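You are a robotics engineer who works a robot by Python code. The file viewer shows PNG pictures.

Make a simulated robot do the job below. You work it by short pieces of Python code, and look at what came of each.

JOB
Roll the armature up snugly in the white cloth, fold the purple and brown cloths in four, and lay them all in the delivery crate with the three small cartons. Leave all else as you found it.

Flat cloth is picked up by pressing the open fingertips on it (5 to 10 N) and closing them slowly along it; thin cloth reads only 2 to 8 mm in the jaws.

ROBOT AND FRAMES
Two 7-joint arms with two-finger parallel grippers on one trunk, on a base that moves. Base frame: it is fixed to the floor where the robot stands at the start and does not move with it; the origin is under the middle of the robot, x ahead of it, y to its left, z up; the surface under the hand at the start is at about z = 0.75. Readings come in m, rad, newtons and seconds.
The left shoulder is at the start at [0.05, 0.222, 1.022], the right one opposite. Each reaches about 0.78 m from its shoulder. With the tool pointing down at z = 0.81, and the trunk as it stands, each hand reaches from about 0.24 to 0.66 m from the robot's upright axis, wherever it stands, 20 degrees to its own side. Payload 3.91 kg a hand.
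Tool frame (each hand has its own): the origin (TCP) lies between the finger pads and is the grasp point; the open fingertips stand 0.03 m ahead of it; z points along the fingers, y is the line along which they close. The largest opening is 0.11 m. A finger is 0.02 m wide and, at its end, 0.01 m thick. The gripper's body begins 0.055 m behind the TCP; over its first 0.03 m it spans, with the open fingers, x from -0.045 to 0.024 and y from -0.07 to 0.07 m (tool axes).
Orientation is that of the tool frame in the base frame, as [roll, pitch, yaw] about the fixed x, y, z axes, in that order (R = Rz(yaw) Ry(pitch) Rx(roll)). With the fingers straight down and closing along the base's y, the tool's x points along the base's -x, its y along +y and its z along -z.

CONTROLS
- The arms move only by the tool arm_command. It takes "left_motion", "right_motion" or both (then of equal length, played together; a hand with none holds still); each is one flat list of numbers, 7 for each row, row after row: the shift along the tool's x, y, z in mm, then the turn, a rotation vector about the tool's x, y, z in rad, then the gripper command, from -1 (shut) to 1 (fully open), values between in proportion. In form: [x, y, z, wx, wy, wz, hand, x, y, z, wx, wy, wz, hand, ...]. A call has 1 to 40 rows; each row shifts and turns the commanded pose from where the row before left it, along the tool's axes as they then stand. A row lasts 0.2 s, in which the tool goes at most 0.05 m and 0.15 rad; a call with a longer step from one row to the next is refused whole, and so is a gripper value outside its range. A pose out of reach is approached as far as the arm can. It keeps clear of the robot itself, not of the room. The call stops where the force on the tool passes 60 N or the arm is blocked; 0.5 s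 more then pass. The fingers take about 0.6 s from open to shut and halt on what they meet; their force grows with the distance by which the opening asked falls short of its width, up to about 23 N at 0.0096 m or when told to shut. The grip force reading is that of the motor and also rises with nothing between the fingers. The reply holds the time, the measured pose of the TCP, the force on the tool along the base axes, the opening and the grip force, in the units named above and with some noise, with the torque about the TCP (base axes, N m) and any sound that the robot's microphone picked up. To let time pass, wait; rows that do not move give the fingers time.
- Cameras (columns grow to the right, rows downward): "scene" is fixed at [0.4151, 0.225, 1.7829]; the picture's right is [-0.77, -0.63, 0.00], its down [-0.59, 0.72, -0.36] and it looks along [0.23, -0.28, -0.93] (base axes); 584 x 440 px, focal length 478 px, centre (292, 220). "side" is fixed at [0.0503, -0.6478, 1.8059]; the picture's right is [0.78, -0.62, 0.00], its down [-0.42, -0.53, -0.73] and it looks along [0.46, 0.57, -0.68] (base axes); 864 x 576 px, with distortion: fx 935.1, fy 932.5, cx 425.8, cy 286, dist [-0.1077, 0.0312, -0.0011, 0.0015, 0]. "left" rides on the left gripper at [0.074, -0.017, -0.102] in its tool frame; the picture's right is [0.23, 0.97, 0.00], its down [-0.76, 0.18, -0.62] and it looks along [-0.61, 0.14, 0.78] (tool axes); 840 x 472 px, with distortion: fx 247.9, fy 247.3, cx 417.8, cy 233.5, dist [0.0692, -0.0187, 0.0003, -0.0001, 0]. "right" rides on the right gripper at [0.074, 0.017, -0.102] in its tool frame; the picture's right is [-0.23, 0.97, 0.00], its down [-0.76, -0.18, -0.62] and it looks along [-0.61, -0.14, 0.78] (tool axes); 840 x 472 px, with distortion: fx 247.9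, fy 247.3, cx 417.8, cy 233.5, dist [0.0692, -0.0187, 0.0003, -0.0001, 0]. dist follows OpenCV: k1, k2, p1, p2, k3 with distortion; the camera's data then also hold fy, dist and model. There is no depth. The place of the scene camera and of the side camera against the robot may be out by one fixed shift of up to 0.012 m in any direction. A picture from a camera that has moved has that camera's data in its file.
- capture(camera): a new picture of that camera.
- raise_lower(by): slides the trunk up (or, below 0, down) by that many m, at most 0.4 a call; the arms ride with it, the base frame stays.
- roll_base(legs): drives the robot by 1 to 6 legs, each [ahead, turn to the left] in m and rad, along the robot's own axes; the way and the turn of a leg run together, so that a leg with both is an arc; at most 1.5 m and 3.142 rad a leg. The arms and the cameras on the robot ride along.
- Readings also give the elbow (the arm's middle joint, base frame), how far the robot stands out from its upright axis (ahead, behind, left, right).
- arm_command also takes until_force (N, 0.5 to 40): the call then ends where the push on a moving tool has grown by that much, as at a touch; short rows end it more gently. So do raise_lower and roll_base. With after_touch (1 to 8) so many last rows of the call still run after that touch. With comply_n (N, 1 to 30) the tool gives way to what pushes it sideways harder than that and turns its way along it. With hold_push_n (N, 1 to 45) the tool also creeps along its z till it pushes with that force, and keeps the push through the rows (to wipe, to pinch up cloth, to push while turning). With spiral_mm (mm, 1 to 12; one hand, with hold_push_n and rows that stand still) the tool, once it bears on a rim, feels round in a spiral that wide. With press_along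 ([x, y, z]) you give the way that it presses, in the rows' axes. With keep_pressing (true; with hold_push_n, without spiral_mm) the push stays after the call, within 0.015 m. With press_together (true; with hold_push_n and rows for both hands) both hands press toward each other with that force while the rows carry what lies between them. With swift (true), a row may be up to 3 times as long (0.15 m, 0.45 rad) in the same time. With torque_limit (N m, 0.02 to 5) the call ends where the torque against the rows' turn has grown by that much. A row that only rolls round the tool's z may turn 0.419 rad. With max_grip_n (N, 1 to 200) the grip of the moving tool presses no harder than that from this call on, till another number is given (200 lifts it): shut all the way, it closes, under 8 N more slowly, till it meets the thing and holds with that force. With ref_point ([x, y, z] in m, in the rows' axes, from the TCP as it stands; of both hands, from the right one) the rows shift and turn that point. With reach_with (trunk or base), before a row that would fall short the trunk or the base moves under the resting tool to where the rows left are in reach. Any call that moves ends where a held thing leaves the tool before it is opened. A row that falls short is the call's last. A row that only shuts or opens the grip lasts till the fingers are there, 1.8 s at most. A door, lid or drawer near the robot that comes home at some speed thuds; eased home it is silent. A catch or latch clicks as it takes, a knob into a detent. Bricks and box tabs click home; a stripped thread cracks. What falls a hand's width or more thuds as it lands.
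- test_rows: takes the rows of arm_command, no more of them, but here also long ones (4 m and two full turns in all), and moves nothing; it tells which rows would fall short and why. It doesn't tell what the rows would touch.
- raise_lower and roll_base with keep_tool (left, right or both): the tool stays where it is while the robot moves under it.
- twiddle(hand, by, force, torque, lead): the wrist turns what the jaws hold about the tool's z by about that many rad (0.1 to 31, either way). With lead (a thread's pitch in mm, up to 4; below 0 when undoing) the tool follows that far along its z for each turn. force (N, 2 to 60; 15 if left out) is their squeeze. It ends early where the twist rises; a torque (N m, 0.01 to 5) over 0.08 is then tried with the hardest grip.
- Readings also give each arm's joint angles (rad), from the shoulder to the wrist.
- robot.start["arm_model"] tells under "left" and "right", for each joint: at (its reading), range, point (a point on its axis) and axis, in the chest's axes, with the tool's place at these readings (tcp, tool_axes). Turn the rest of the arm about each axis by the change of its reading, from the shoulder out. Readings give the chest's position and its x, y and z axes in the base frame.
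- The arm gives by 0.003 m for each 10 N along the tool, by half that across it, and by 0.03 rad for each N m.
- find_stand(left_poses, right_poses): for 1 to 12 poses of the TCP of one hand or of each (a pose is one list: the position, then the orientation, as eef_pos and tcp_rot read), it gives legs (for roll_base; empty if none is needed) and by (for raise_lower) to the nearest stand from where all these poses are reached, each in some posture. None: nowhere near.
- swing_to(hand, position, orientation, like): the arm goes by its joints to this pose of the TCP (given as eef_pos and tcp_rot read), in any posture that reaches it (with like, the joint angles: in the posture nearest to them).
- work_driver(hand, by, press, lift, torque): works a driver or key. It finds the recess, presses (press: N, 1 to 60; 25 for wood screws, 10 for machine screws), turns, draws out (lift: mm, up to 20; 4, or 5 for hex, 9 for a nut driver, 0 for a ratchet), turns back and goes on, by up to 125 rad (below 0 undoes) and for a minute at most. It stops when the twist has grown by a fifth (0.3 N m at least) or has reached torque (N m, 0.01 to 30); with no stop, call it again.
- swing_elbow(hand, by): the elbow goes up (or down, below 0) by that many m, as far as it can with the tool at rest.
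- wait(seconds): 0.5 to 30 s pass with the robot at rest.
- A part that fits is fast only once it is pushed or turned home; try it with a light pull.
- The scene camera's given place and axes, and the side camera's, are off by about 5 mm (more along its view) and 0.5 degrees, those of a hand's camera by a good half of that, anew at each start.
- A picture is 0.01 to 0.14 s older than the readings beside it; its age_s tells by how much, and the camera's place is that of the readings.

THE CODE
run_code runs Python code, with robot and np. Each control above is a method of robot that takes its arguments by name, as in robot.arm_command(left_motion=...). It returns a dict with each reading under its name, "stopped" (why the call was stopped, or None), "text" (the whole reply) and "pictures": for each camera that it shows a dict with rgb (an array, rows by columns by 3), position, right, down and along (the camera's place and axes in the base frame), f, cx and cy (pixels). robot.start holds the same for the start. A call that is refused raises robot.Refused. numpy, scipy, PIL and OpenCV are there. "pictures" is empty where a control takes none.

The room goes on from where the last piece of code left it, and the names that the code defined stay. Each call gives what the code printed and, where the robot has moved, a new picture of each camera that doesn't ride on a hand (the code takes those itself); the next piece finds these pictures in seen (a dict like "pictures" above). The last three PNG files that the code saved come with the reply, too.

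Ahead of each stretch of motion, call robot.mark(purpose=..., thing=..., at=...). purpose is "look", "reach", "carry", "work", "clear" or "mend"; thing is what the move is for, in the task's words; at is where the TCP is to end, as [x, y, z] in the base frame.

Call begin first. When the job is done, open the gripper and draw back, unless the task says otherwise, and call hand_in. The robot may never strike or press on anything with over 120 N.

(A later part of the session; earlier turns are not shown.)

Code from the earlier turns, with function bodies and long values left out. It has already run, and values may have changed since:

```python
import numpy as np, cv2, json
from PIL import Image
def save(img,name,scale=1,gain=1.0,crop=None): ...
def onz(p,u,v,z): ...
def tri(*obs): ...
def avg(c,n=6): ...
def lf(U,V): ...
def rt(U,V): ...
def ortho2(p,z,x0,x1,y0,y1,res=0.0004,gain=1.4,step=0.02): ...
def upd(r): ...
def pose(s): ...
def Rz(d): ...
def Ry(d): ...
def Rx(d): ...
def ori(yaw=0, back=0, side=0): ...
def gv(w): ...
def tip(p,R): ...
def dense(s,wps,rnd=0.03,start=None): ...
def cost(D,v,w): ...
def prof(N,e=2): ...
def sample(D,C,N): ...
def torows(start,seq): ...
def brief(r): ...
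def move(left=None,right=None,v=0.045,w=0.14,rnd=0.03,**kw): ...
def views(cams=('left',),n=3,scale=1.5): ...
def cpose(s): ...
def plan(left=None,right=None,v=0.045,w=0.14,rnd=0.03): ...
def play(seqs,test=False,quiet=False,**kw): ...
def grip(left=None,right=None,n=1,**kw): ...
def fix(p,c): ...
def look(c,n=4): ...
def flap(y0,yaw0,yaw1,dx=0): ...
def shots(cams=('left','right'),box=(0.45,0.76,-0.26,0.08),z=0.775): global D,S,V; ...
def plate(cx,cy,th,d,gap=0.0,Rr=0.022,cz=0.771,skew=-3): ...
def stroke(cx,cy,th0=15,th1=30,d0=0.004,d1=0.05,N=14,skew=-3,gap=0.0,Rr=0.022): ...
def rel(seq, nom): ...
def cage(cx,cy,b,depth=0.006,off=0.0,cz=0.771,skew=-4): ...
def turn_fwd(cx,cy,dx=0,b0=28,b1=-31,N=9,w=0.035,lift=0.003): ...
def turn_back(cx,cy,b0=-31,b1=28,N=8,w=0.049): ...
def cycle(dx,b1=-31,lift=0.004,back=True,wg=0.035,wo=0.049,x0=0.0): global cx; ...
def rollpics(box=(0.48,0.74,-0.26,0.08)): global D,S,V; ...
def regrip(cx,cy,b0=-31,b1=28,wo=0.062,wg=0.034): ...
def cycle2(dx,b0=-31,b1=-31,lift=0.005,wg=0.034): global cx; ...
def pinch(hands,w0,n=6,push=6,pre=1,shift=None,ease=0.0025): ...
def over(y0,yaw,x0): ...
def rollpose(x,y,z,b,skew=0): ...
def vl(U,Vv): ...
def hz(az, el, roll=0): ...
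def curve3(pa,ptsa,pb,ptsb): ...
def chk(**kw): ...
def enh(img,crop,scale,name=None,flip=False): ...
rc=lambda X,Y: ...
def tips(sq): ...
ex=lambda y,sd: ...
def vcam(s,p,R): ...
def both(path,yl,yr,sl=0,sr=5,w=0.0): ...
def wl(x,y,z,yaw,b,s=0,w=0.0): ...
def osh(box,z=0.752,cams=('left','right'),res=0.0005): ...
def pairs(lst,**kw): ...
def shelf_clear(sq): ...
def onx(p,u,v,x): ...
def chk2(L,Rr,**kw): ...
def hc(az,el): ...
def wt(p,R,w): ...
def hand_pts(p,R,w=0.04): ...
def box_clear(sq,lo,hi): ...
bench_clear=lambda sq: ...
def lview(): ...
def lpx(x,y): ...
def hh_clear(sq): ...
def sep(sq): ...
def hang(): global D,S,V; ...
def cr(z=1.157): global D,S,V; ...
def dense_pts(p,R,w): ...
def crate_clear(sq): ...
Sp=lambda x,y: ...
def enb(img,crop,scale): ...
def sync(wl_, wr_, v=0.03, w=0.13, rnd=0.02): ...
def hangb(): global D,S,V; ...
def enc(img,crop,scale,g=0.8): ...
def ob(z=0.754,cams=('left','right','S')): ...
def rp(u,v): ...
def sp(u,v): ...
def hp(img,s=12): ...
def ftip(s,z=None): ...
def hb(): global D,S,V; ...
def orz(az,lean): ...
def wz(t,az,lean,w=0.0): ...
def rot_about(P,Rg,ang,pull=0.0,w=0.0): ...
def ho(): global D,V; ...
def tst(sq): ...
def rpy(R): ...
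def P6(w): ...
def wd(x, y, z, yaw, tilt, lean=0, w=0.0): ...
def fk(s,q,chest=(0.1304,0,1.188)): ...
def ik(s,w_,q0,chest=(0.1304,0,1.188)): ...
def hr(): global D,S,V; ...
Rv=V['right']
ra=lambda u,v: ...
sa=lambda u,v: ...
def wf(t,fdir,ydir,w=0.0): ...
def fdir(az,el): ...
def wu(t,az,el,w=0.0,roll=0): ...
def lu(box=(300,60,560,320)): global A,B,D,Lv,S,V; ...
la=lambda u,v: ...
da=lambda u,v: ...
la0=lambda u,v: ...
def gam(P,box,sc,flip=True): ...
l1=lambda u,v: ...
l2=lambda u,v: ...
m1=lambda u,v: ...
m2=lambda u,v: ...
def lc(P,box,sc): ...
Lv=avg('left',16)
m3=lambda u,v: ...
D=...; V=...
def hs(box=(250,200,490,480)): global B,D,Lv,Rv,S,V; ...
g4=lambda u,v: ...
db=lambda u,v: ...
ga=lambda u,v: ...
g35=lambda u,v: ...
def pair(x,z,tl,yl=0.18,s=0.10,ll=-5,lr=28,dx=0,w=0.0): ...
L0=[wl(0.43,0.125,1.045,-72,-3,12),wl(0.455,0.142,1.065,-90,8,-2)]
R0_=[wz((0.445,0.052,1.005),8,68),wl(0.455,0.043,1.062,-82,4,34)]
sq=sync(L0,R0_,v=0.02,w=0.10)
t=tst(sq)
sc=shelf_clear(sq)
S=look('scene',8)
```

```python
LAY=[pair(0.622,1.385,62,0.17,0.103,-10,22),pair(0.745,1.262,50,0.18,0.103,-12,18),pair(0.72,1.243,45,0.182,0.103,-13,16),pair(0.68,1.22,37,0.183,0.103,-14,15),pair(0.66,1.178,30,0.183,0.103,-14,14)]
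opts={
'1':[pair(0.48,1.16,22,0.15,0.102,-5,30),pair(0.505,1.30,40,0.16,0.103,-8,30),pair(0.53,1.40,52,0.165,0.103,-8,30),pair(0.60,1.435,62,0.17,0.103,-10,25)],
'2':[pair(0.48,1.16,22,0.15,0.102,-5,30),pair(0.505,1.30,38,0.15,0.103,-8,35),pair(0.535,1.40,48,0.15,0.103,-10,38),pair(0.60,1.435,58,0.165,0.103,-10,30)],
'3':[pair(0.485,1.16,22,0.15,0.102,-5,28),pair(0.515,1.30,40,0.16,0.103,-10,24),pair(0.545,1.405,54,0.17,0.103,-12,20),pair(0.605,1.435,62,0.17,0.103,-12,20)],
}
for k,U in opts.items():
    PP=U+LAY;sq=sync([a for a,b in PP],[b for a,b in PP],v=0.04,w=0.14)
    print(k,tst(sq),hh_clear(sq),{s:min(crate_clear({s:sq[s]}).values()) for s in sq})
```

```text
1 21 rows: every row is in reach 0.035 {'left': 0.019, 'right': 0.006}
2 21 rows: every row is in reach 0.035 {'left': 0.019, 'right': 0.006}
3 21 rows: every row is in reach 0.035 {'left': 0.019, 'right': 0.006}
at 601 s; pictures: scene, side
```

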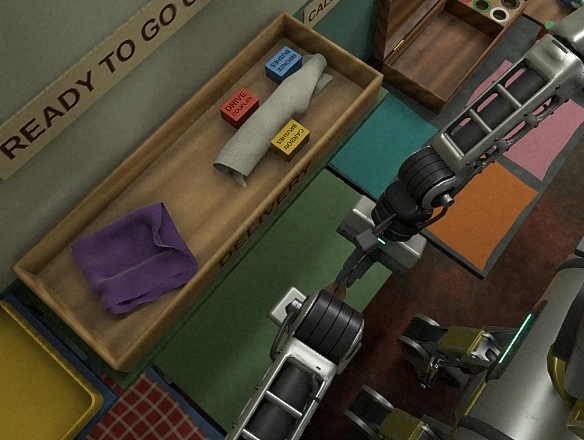

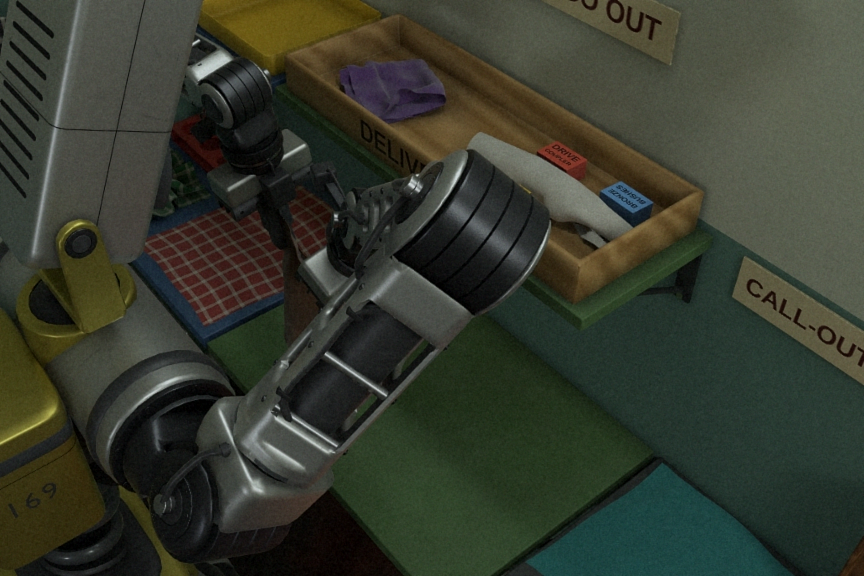

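```python
U=[pair(0.475,1.16,21,0.15,0.102,-5,30),pair(0.497,1.30,37,0.16,0.103,-8,30),pair(0.518,1.405,47,0.165,0.103,-9,28),pair(0.565,1.445,55,0.17,0.103,-10,25),pair(0.625,1.445,60,0.175,0.103,-10,24),pair(0.638,1.415,59,0.176,0.103,-10,24)]
sq=sync([a for a,b in U],[b for a,b in U],v=0.026,w=0.12);t=tst(sq);cc={s:min(crate_clear({s:sq[s]}).values()) for s in sq};print(t,hh_clear(sq),cc)
def ck(z=1.156):
    global V,S,D,Lv,Rv
    V=views(('left','right'),n=3);D=look('side',6);S=look('scene',4);Lv=V['left'];Rv=V['right']
    Image.fromarray(np.hstack([enb(S['rgb'],(40,130,300,370),3.5),enb(D['rgb'],(300,0,540,240),3.5)])).save('a.png')
    save(np.vstack([V[c]['rgb'][0:330,100:740] for c in('left','right')]),'l.png',1.6,1.4)
    Image.fromarray(np.hstack([ortho2(p,z,0.57,0.80,0.0,0.30,0.0006) for p in(Lv,S,D)])).save('o.png')
if 'every row' in t and min(cc.values())>0.02:
    robot.mark(purpose='carry',thing='brown cloth',at=[float(x) for x in U[-1][0][0]])
    r=play(sq);r=upd(robot.wait(seconds=1.0));ck()
```

```text
21 rows: every row is in reach 0.048 {'left': 0.065, 'right': 0.053}
left [0.6137 0.1797 1.43  ] z [ 0.84 -0.17 -0.51] x [ 0.15  0.99 -0.08] w 0.0023 g 22.7 F [-0.5, -1.5, -2.3] el [0.342, 0.412, 1.352] q [2.351, 0.757, -1.41, 1.606, 1.508, -1.438, -0.749]
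right [0.614  0.0608 1.4298] z [ 0.79  0.41 -0.47] x [-0.35  0.91  0.21] w 0.0023 g 12.0 F [-1.7, 0.2, -1.4] el [0.35, -0.266, 1.429] q [2.539, 0.213, -1.73, 1.349, -1.396, 1.012, -0.501]
t 605.5 stopped None chest [0.1304, -0.0001, 1.1876] ["left joints allow a turn about the tool's z of: [2.269, -3.665]", "right joints allow a turn about the tool's z of: [3.84, -2.443]"]
at 607 s; pictures: scene, side, a.png, l.png, o.png
```

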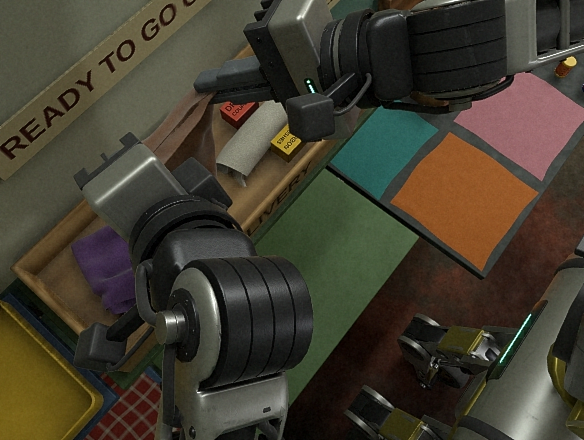

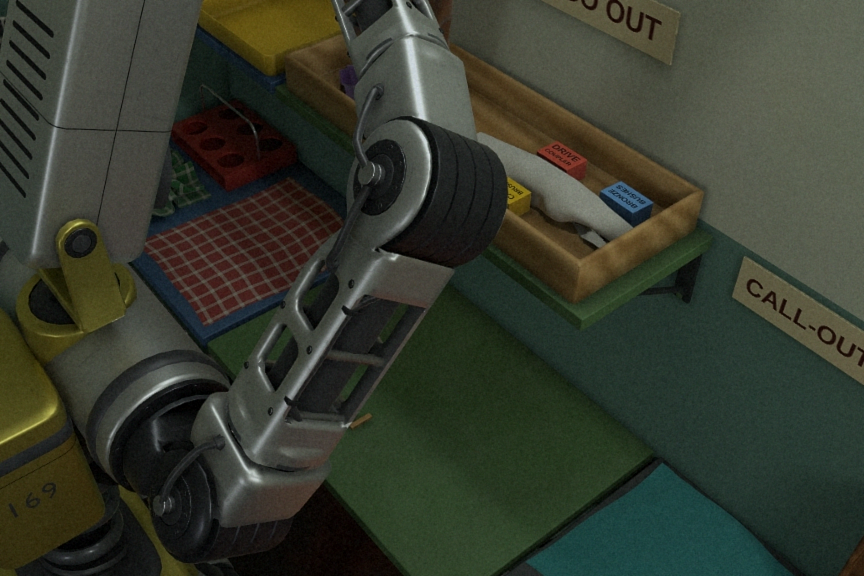

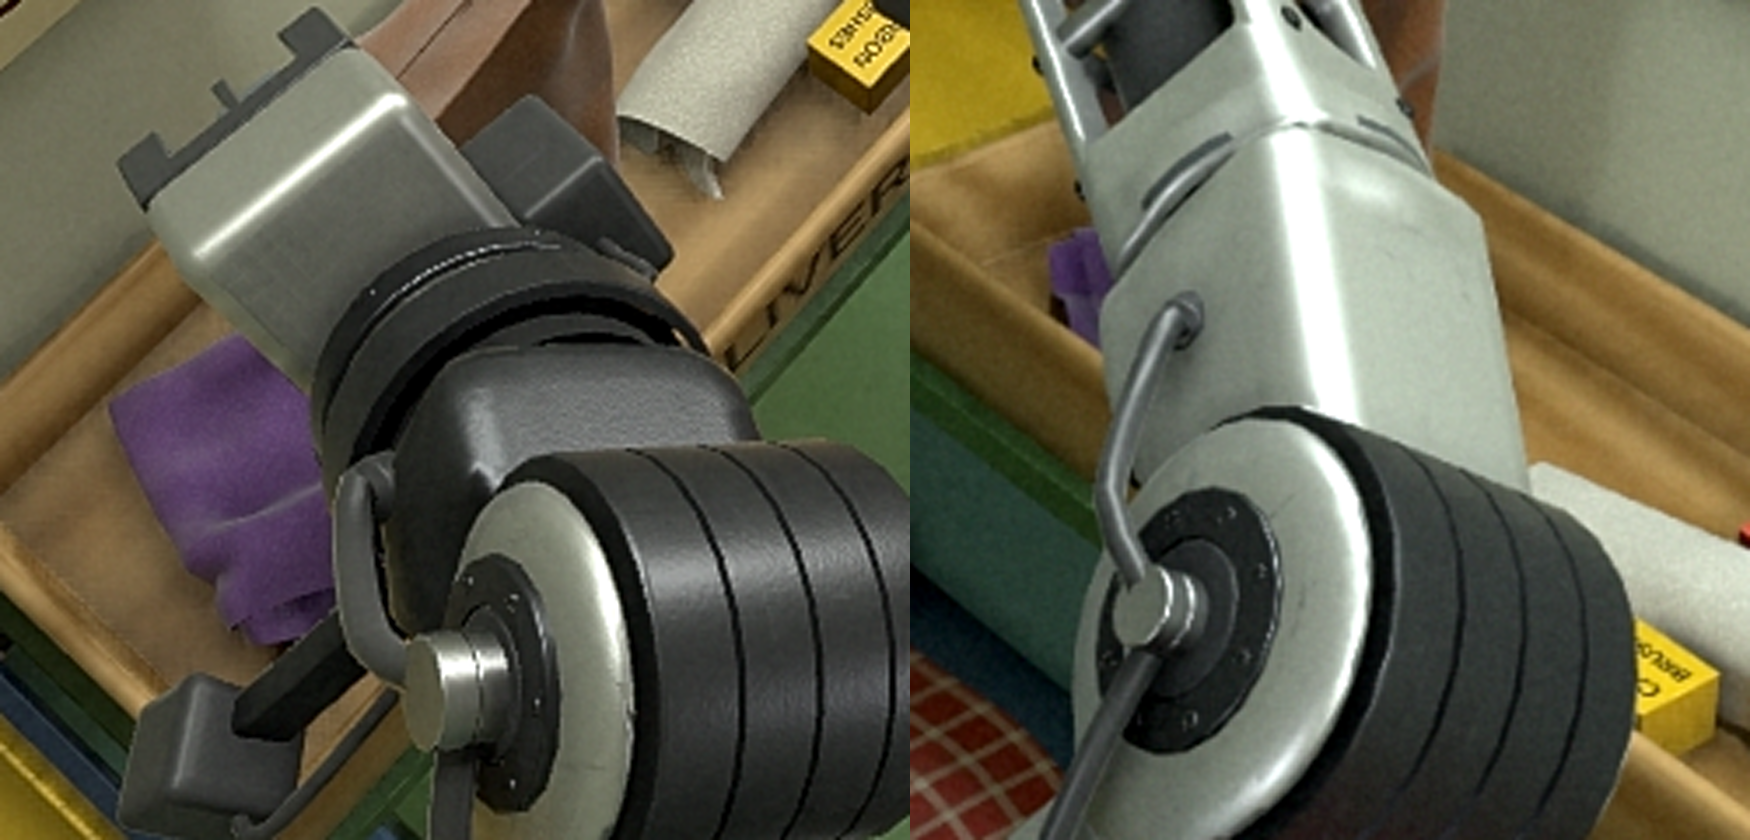

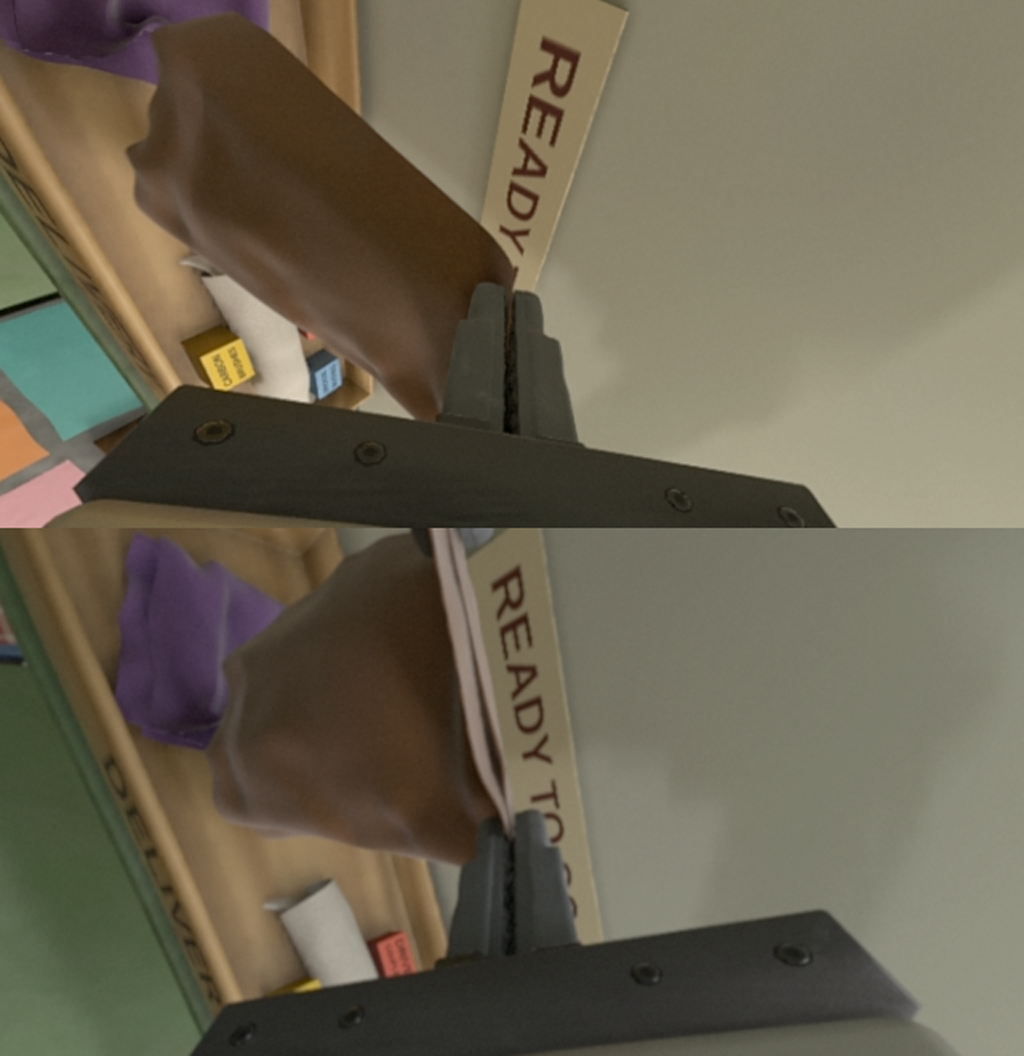

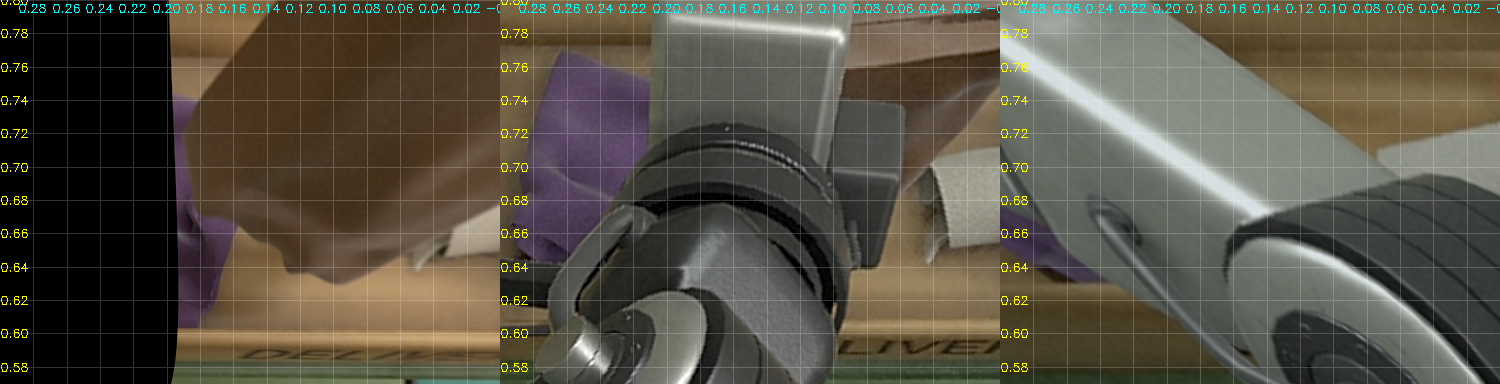

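```python
V=views(('left','right'),n=6);Lv=V['left'];Rv=V['right']
Al=(160,0,300,170);Ar=(200,50,340,220)
Image.fromarray(np.hstack([gam(Lv,Al,6,False),gam(Rv,Ar,6,False)])).save('l.png')
h=lambda u,v:(100+(u+.5)/1.6-.5,(v+.5)/1.6-.5)
for a in[(157,30),(130,152),(140,205),(238,17)]:
    for b in[(225,132),(208,222),(218,285),(280,88)]:
        X,e=tri((Lv,*h(*a)),(Rv,*h(*b)))
        if e[0]<0.005:print(a,b,X,e[0])
```

```text
(157, 30) (225, 132) [0.6469 0.2007 1.223 ] 0.0035
(130, 152) (208, 222) [0.6224 0.1523 1.2141] 0.0044
(130, 152) (218, 285) [0.6418 0.1224 1.1489] 0.0007
(140, 205) (218, 285) [0.6217 0.1177 1.1965] 0.0038
at 607 s; pictures: l.png
```

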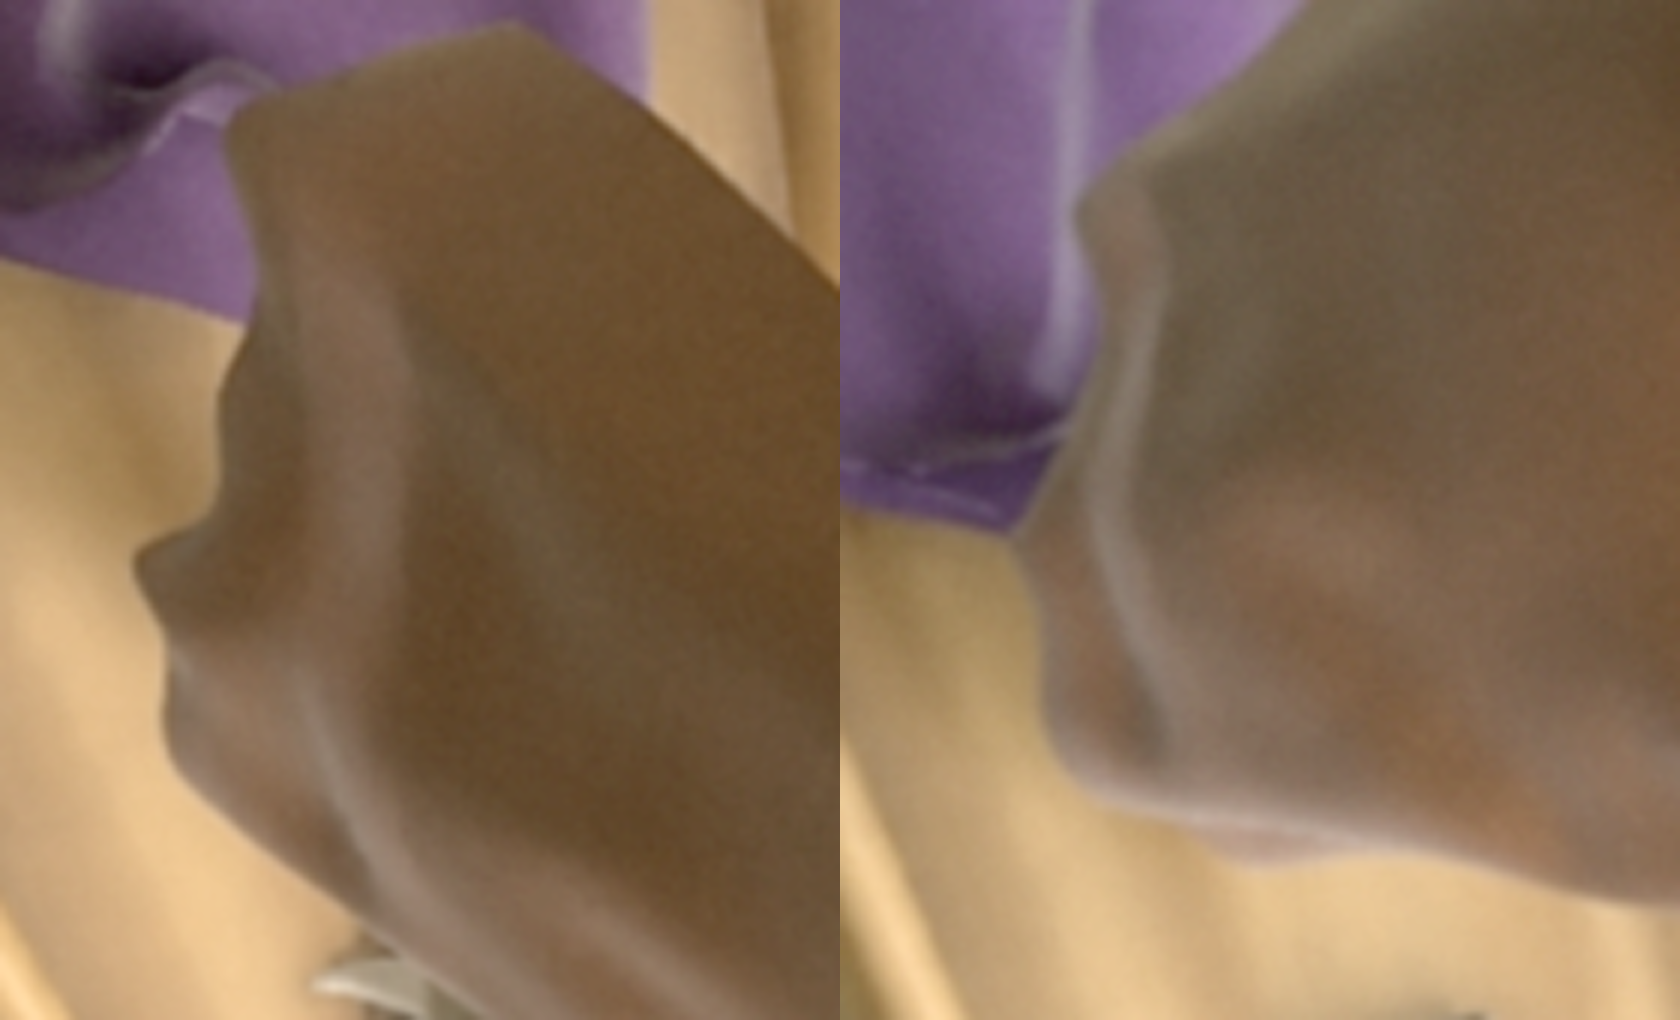

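```python
def pr(x,z,tl,yl,ll,lr,dxl=0,dzl=0,s=0.103,w=0.0): return wd(x+dxl,yl,z+dzl,-90,tl,ll,w),wd(x,yl-s,z,-90,tl,lr,w)
U=[pr(0.626,1.39,58,0.186,-10,22,0,-0.014,0.102),pr(0.628,1.368,58,0.188,-10,22,0,-0.016,0.102),pr(0.652,1.357,57,0.183,-10,22,0,-0.016,0.102),pr(0.68,1.338,55,0.179,-11,21,-0.003,-0.015,0.102)]
sq=sync([a for a,b in U],[b for a,b in U],v=0.011,w=0.1);t=tst(sq);print(t,hh_clear(sq),sep(sq))
def ck2():
    ck();Image.fromarray(np.hstack([gam(Lv,(130,0,400,240),3.2,False),gam(Rv,(170,0,440,240),3.2,False)])).save('l.png')
    Image.fromarray(np.hstack([ortho2(p,1.156,0.57,0.80,0.0,0.27,0.0005) for p in(Lv,Rv,S)])).save('o.png')
if 'every row' in t:
    robot.mark(purpose='carry',thing='brown cloth',at=[float(x) for x in U[-1][0][0]])
    r=play(sq);ck2()
```

```text
14 rows: every row is in reach 0.041 [0.103 0.103 0.103 0.103 0.103 0.103 0.103 0.103 0.103 0.103 0.103 0.103
 0.103 0.103]
left [0.6538 0.1831 1.3391] z [ 0.8  -0.19 -0.56] x [ 0.16  0.98 -0.11] w 0.0023 g 23.2 F [-0.7, 1.2, -1.9] el [0.355, 0.43, 1.312] q [2.176, 0.836, -1.477, 1.724, 1.436, -1.29, -0.705]
right [0.6567 0.066  1.3542] z [ 0.77  0.36 -0.53] x [-0.29  0.93  0.2 ] w 0.0023 g 12.3 F [-1.7, 0.7, -0.4] el [0.376, -0.254, 1.411] q [2.438, 0.169, -1.84, 1.375, -1.464, 0.932, -0.417]
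t 610.1 stopped None chest [0.1304, -0.0001, 1.1883] ["left joints allow a turn about the tool's z of: [2.269, -3.665]", "right joints allow a turn about the tool's z of: [3.491, -2.443]"]
at 610 s; pictures: scene, side, a.png, l.png, o.png
```

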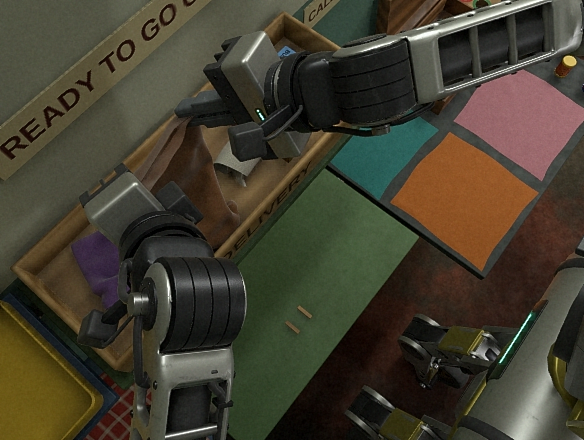

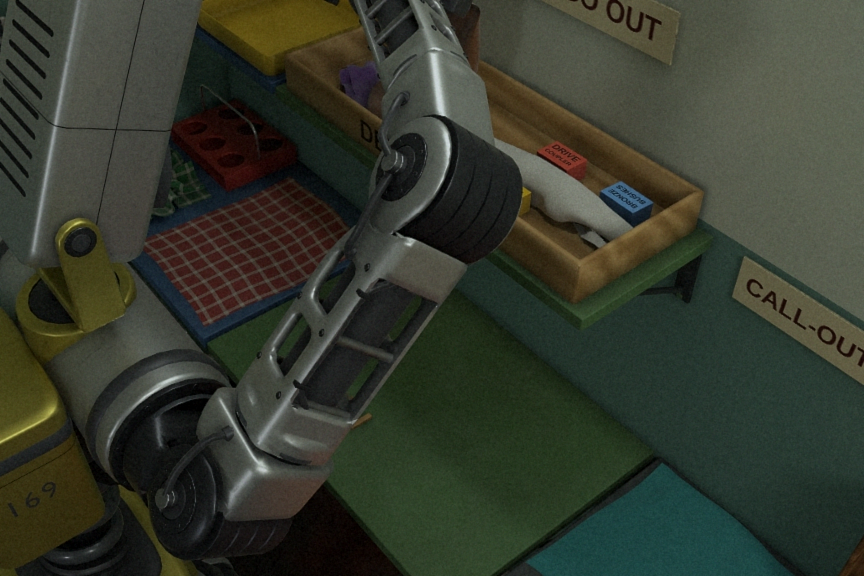

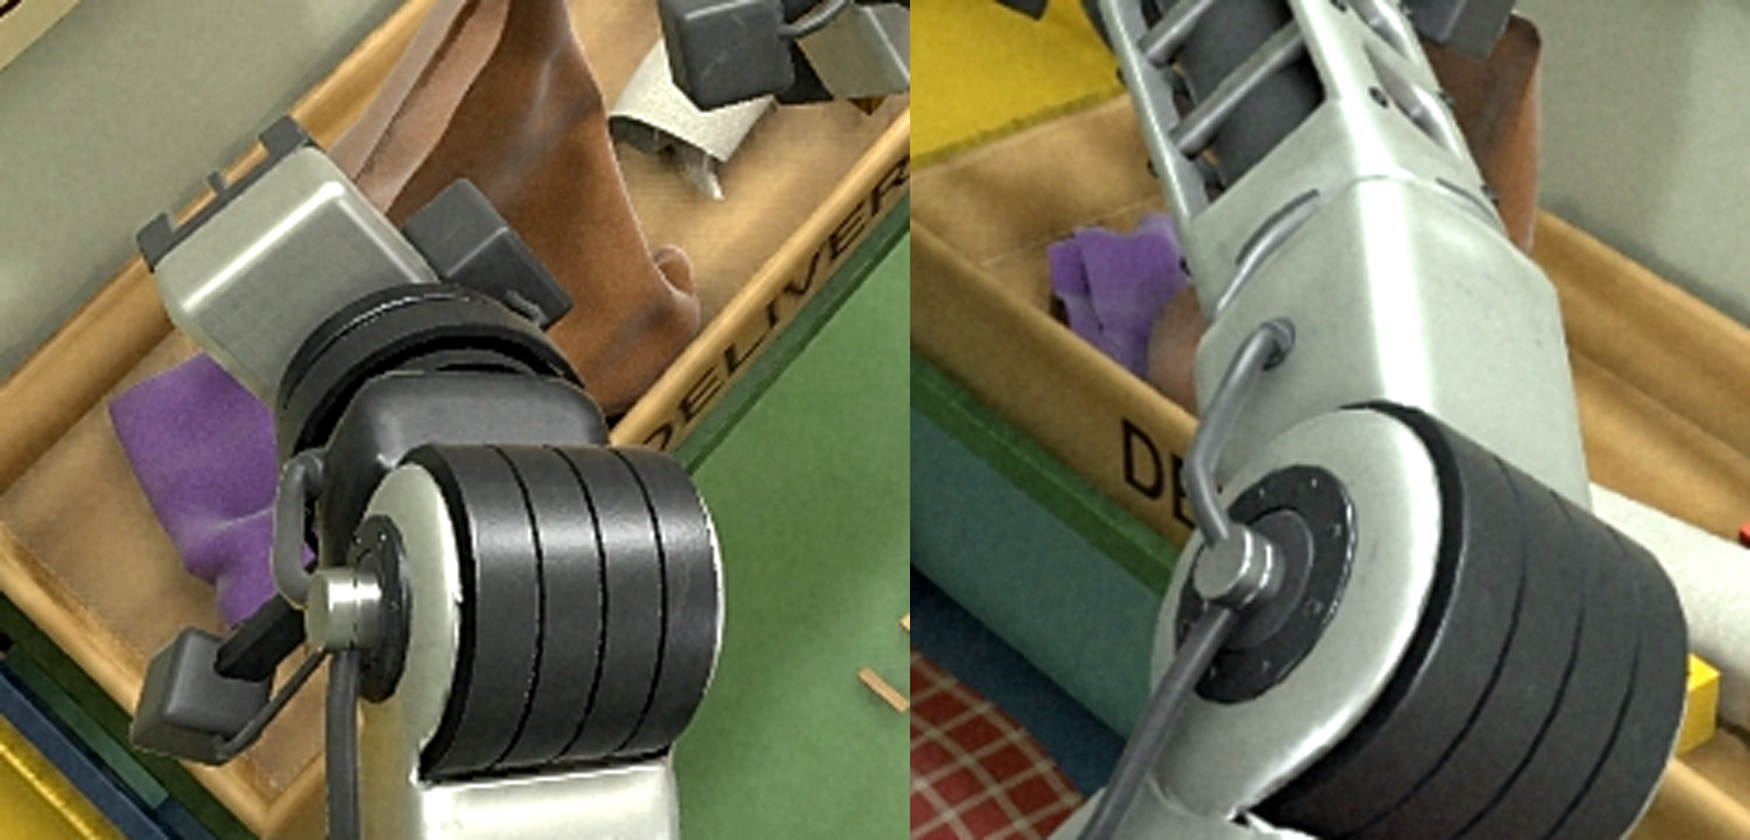

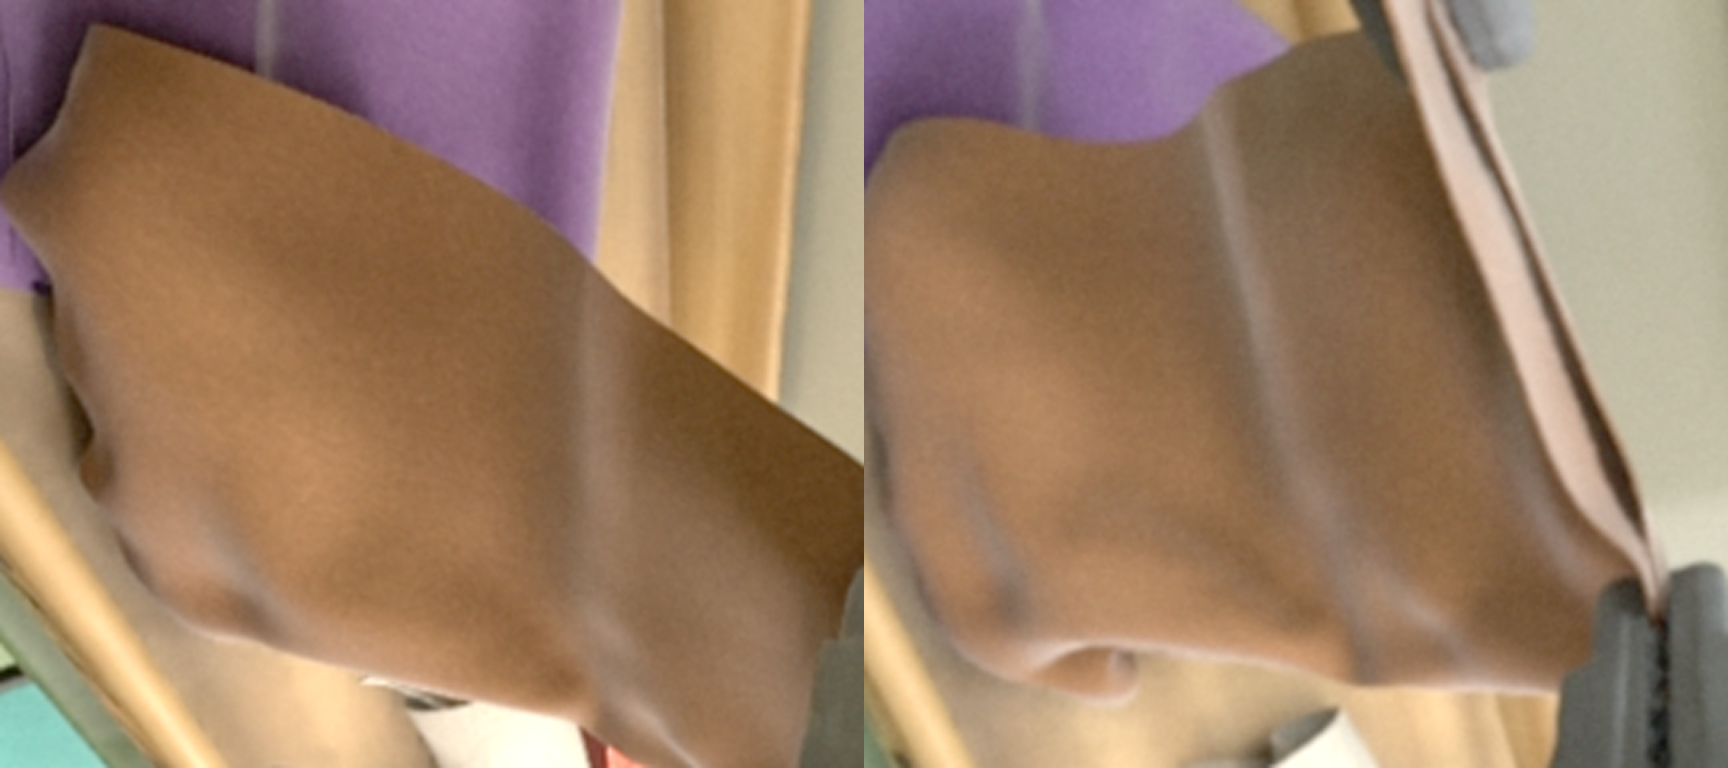

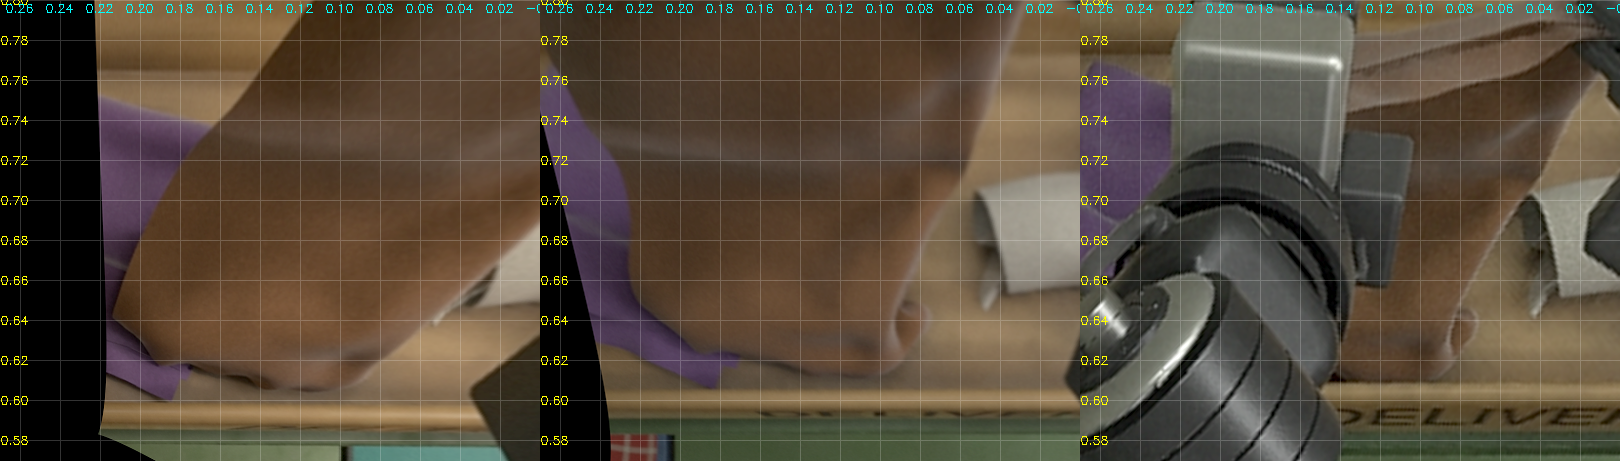

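```python
U=[pr(0.665,1.39,57,0.175,-10,22,0,-0.014,0.102),pr(0.635,1.44,58,0.172,-10,23,0,-0.014,0.102),pr(0.575,1.445,54,0.168,-10,25,0,-0.014,0.102),pr(0.538,1.42,48,0.166,-9,27,0,-0.014,0.102),pr(0.535,1.36,44,0.166,-9,27,0,-0.014,0.102),pr(0.575,1.352,48,0.168,-10,25,0,-0.014,0.102),pr(0.635,1.342,52,0.17,-10,23,0,-0.014,0.102)]
sq=sync([a for a,b in U],[b for a,b in U],v=0.02,w=0.1);t=tst(sq);cc={s:min(crate_clear({s:sq[s]}).values()) for s in sq};print(t,hh_clear(sq),cc)
if 'every row' in t and min(cc.values())>0.02:
    robot.mark(purpose='mend',thing='brown cloth',at=[float(x) for x in U[-1][0][0]])
    r=play(sq);ck();Image.fromarray(np.hstack([gam(Lv,(60,0,400,280),2.6,False),gam(Rv,(100,0,440,280),2.6,False)])).save('l.png')
    Image.fromarray(np.hstack([ortho2(p,1.194,0.54,0.77,0.0,0.27,0.0005) for p in(Lv,Rv,S)])).save('o.png')
```

```text
21 rows: every row is in reach 0.041 {'left': 0.102, 'right': 0.098}
left [0.6131 0.1736 1.3457] z [ 0.78 -0.17 -0.61] x [ 0.14  0.99 -0.1 ] w 0.0023 g 23.0 F [-1.0, 2.4, -2.2] el [0.347, 0.43, 1.323] q [2.241, 0.836, -1.45, 1.799, 1.506, -1.414, -0.628]
right [0.6133 0.0555 1.3594] z [ 0.73  0.39 -0.56] x [-0.31  0.92  0.24] w 0.0023 g 11.9 F [-1.2, -1.3, -1.1] el [0.362, -0.28, 1.418] q [2.489, 0.26, -1.784, 1.511, -1.403, 0.981, -0.382]
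t 614.8 stopped None chest [0.1303, -0.0001, 1.1879] ["left joints allow a turn about the tool's z of: [2.269, -3.665]", "right joints allow a turn about the tool's z of: [3.84, -2.618]"]
at 615 s; pictures: scene, side, a.png, l.png, o.png
```

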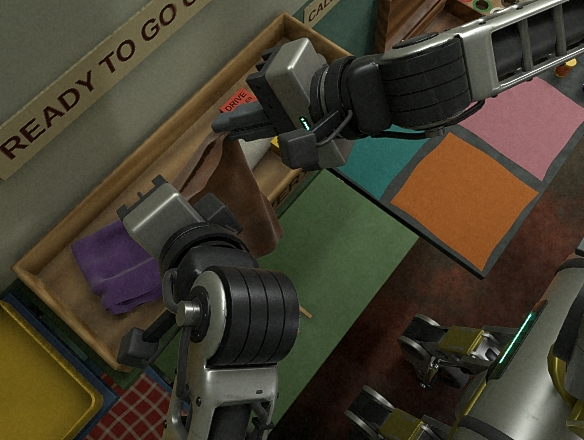

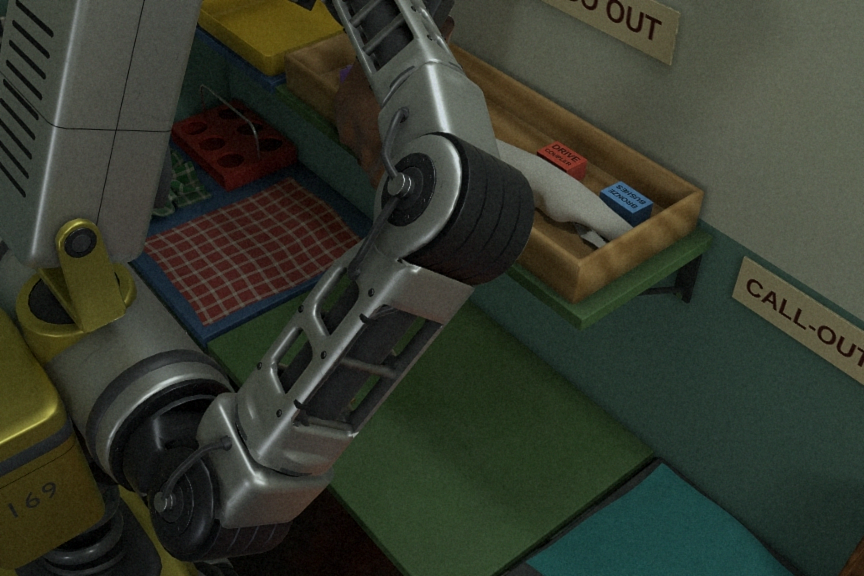

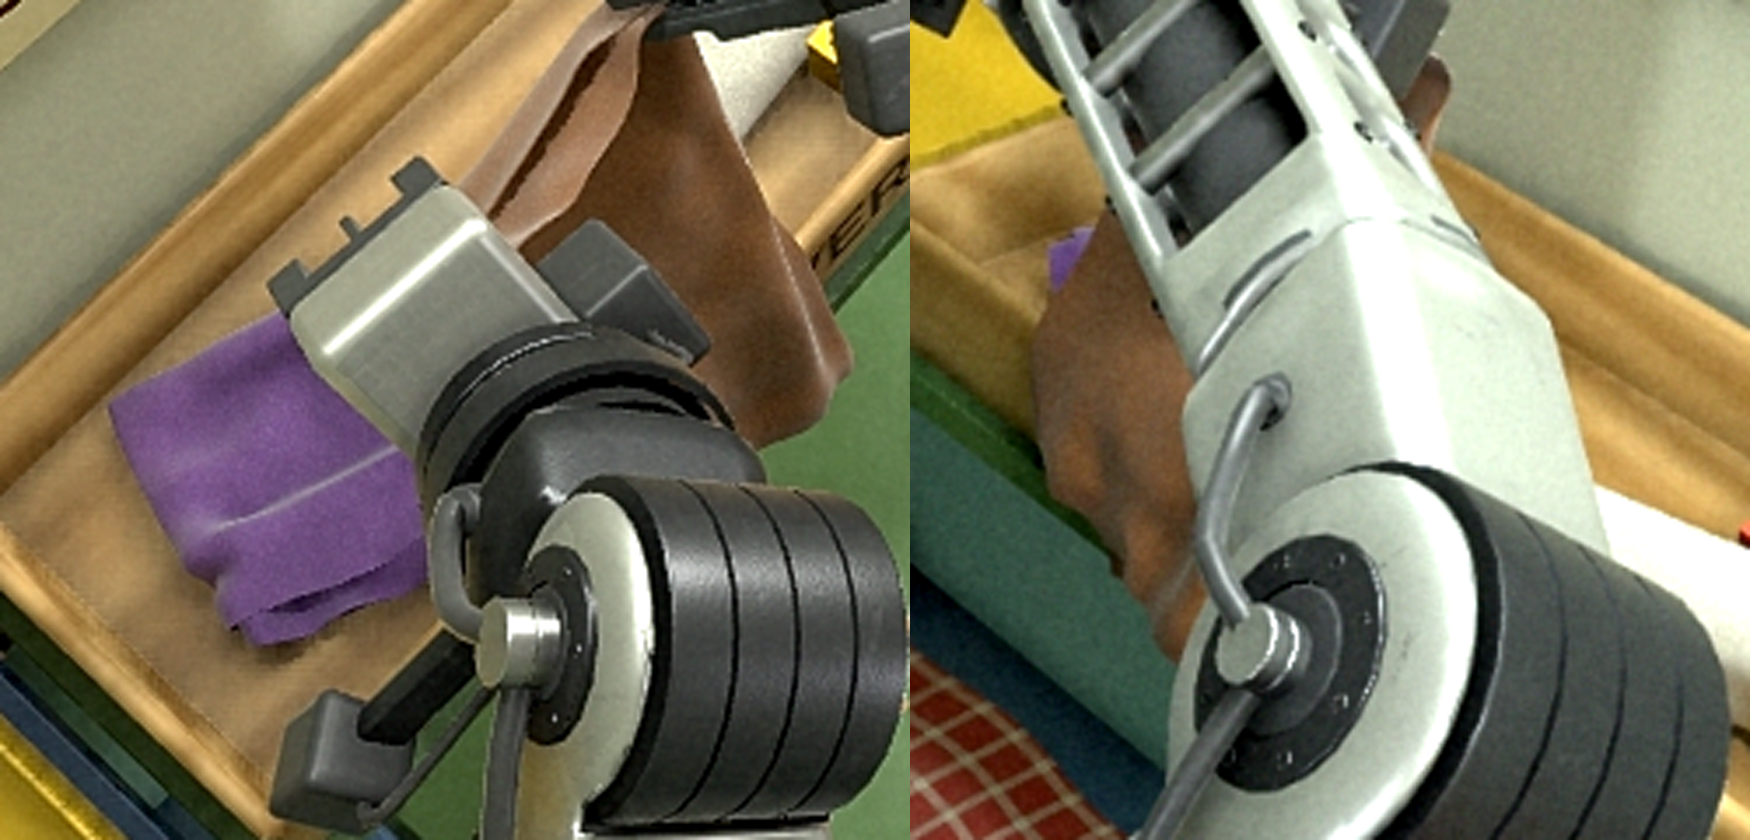

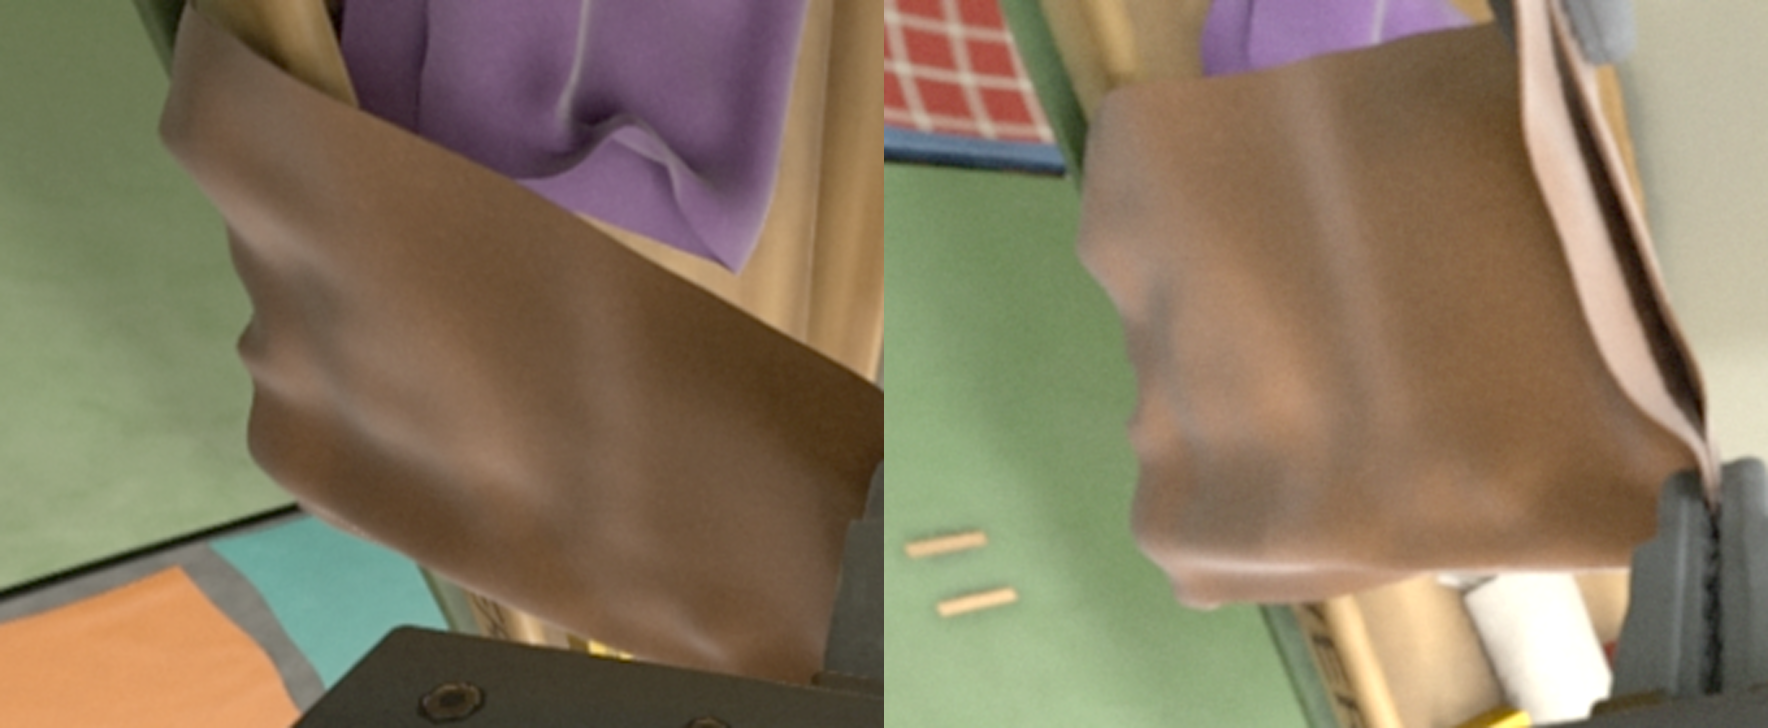

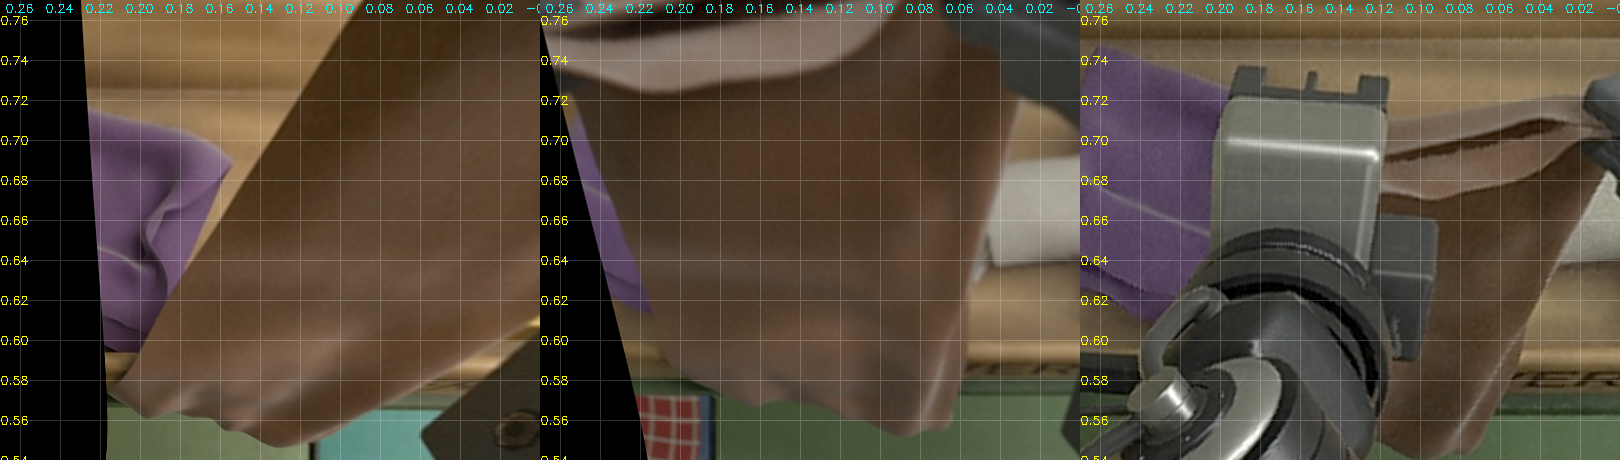

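```python
U=[pr(0.675,1.332,53,0.176,-10,22,-0.004,-0.014,0.102),pr(0.715,1.318,52,0.182,-11,20,-0.007,-0.012,0.102)]
sq=sync([a for a,b in U],[b for a,b in U],v=0.012,w=0.1);t=tst(sq);cc={s:min(crate_clear({s:sq[s]}).values()) for s in sq};print(t,hh_clear(sq),cc)
def ck3(z=1.157):
    ck();Image.fromarray(np.hstack([gam(Lv,(60,0,400,280),2.6,False),gam(Rv,(100,0,440,280),2.6,False)])).save('l.png')
    Image.fromarray(np.hstack([ortho2(p,z,0.56,0.79,0.0,0.27,0.0005) for p in(Lv,Rv,S)])).save('o.png')
if 'every row' in t and min(cc.values())>0.02:
    robot.mark(purpose='carry',thing='brown cloth',at=[float(x) for x in U[-1][0][0]])
    r=play(sq);ck3()
```

```text
9 rows: every row is in reach 0.039 {'left': 0.069, 'right': 0.061}
left [0.686  0.1858 1.3225] z [ 0.77 -0.19 -0.6 ] x [ 0.15  0.98 -0.11] w 0.0023 g 23.0 F [-0.5, -0.2, -1.1] el [0.371, 0.418, 1.3079] q [2.129, 0.782, -1.501, 1.599, 1.452, -1.264, -0.775]
right [0.6929 0.0691 1.3362] z [ 0.74  0.34 -0.58] x [-0.27  0.94  0.21] w 0.0023 g 12.0 F [-1.4, 0.3, -2.0] el [0.397, -0.233, 1.393] q [2.346, 0.101, -1.843, 1.199, -1.408, 0.949, -0.538]
t 617.1 stopped None chest [0.1305, -0.0, 1.1878] ["left joints allow a turn about the tool's z of: [2.094, -3.84]", "right joints allow a turn about the tool's z of: [3.84, -2.443]"]
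at 617 s; pictures: scene, side, a.png, l.png, o.png
```

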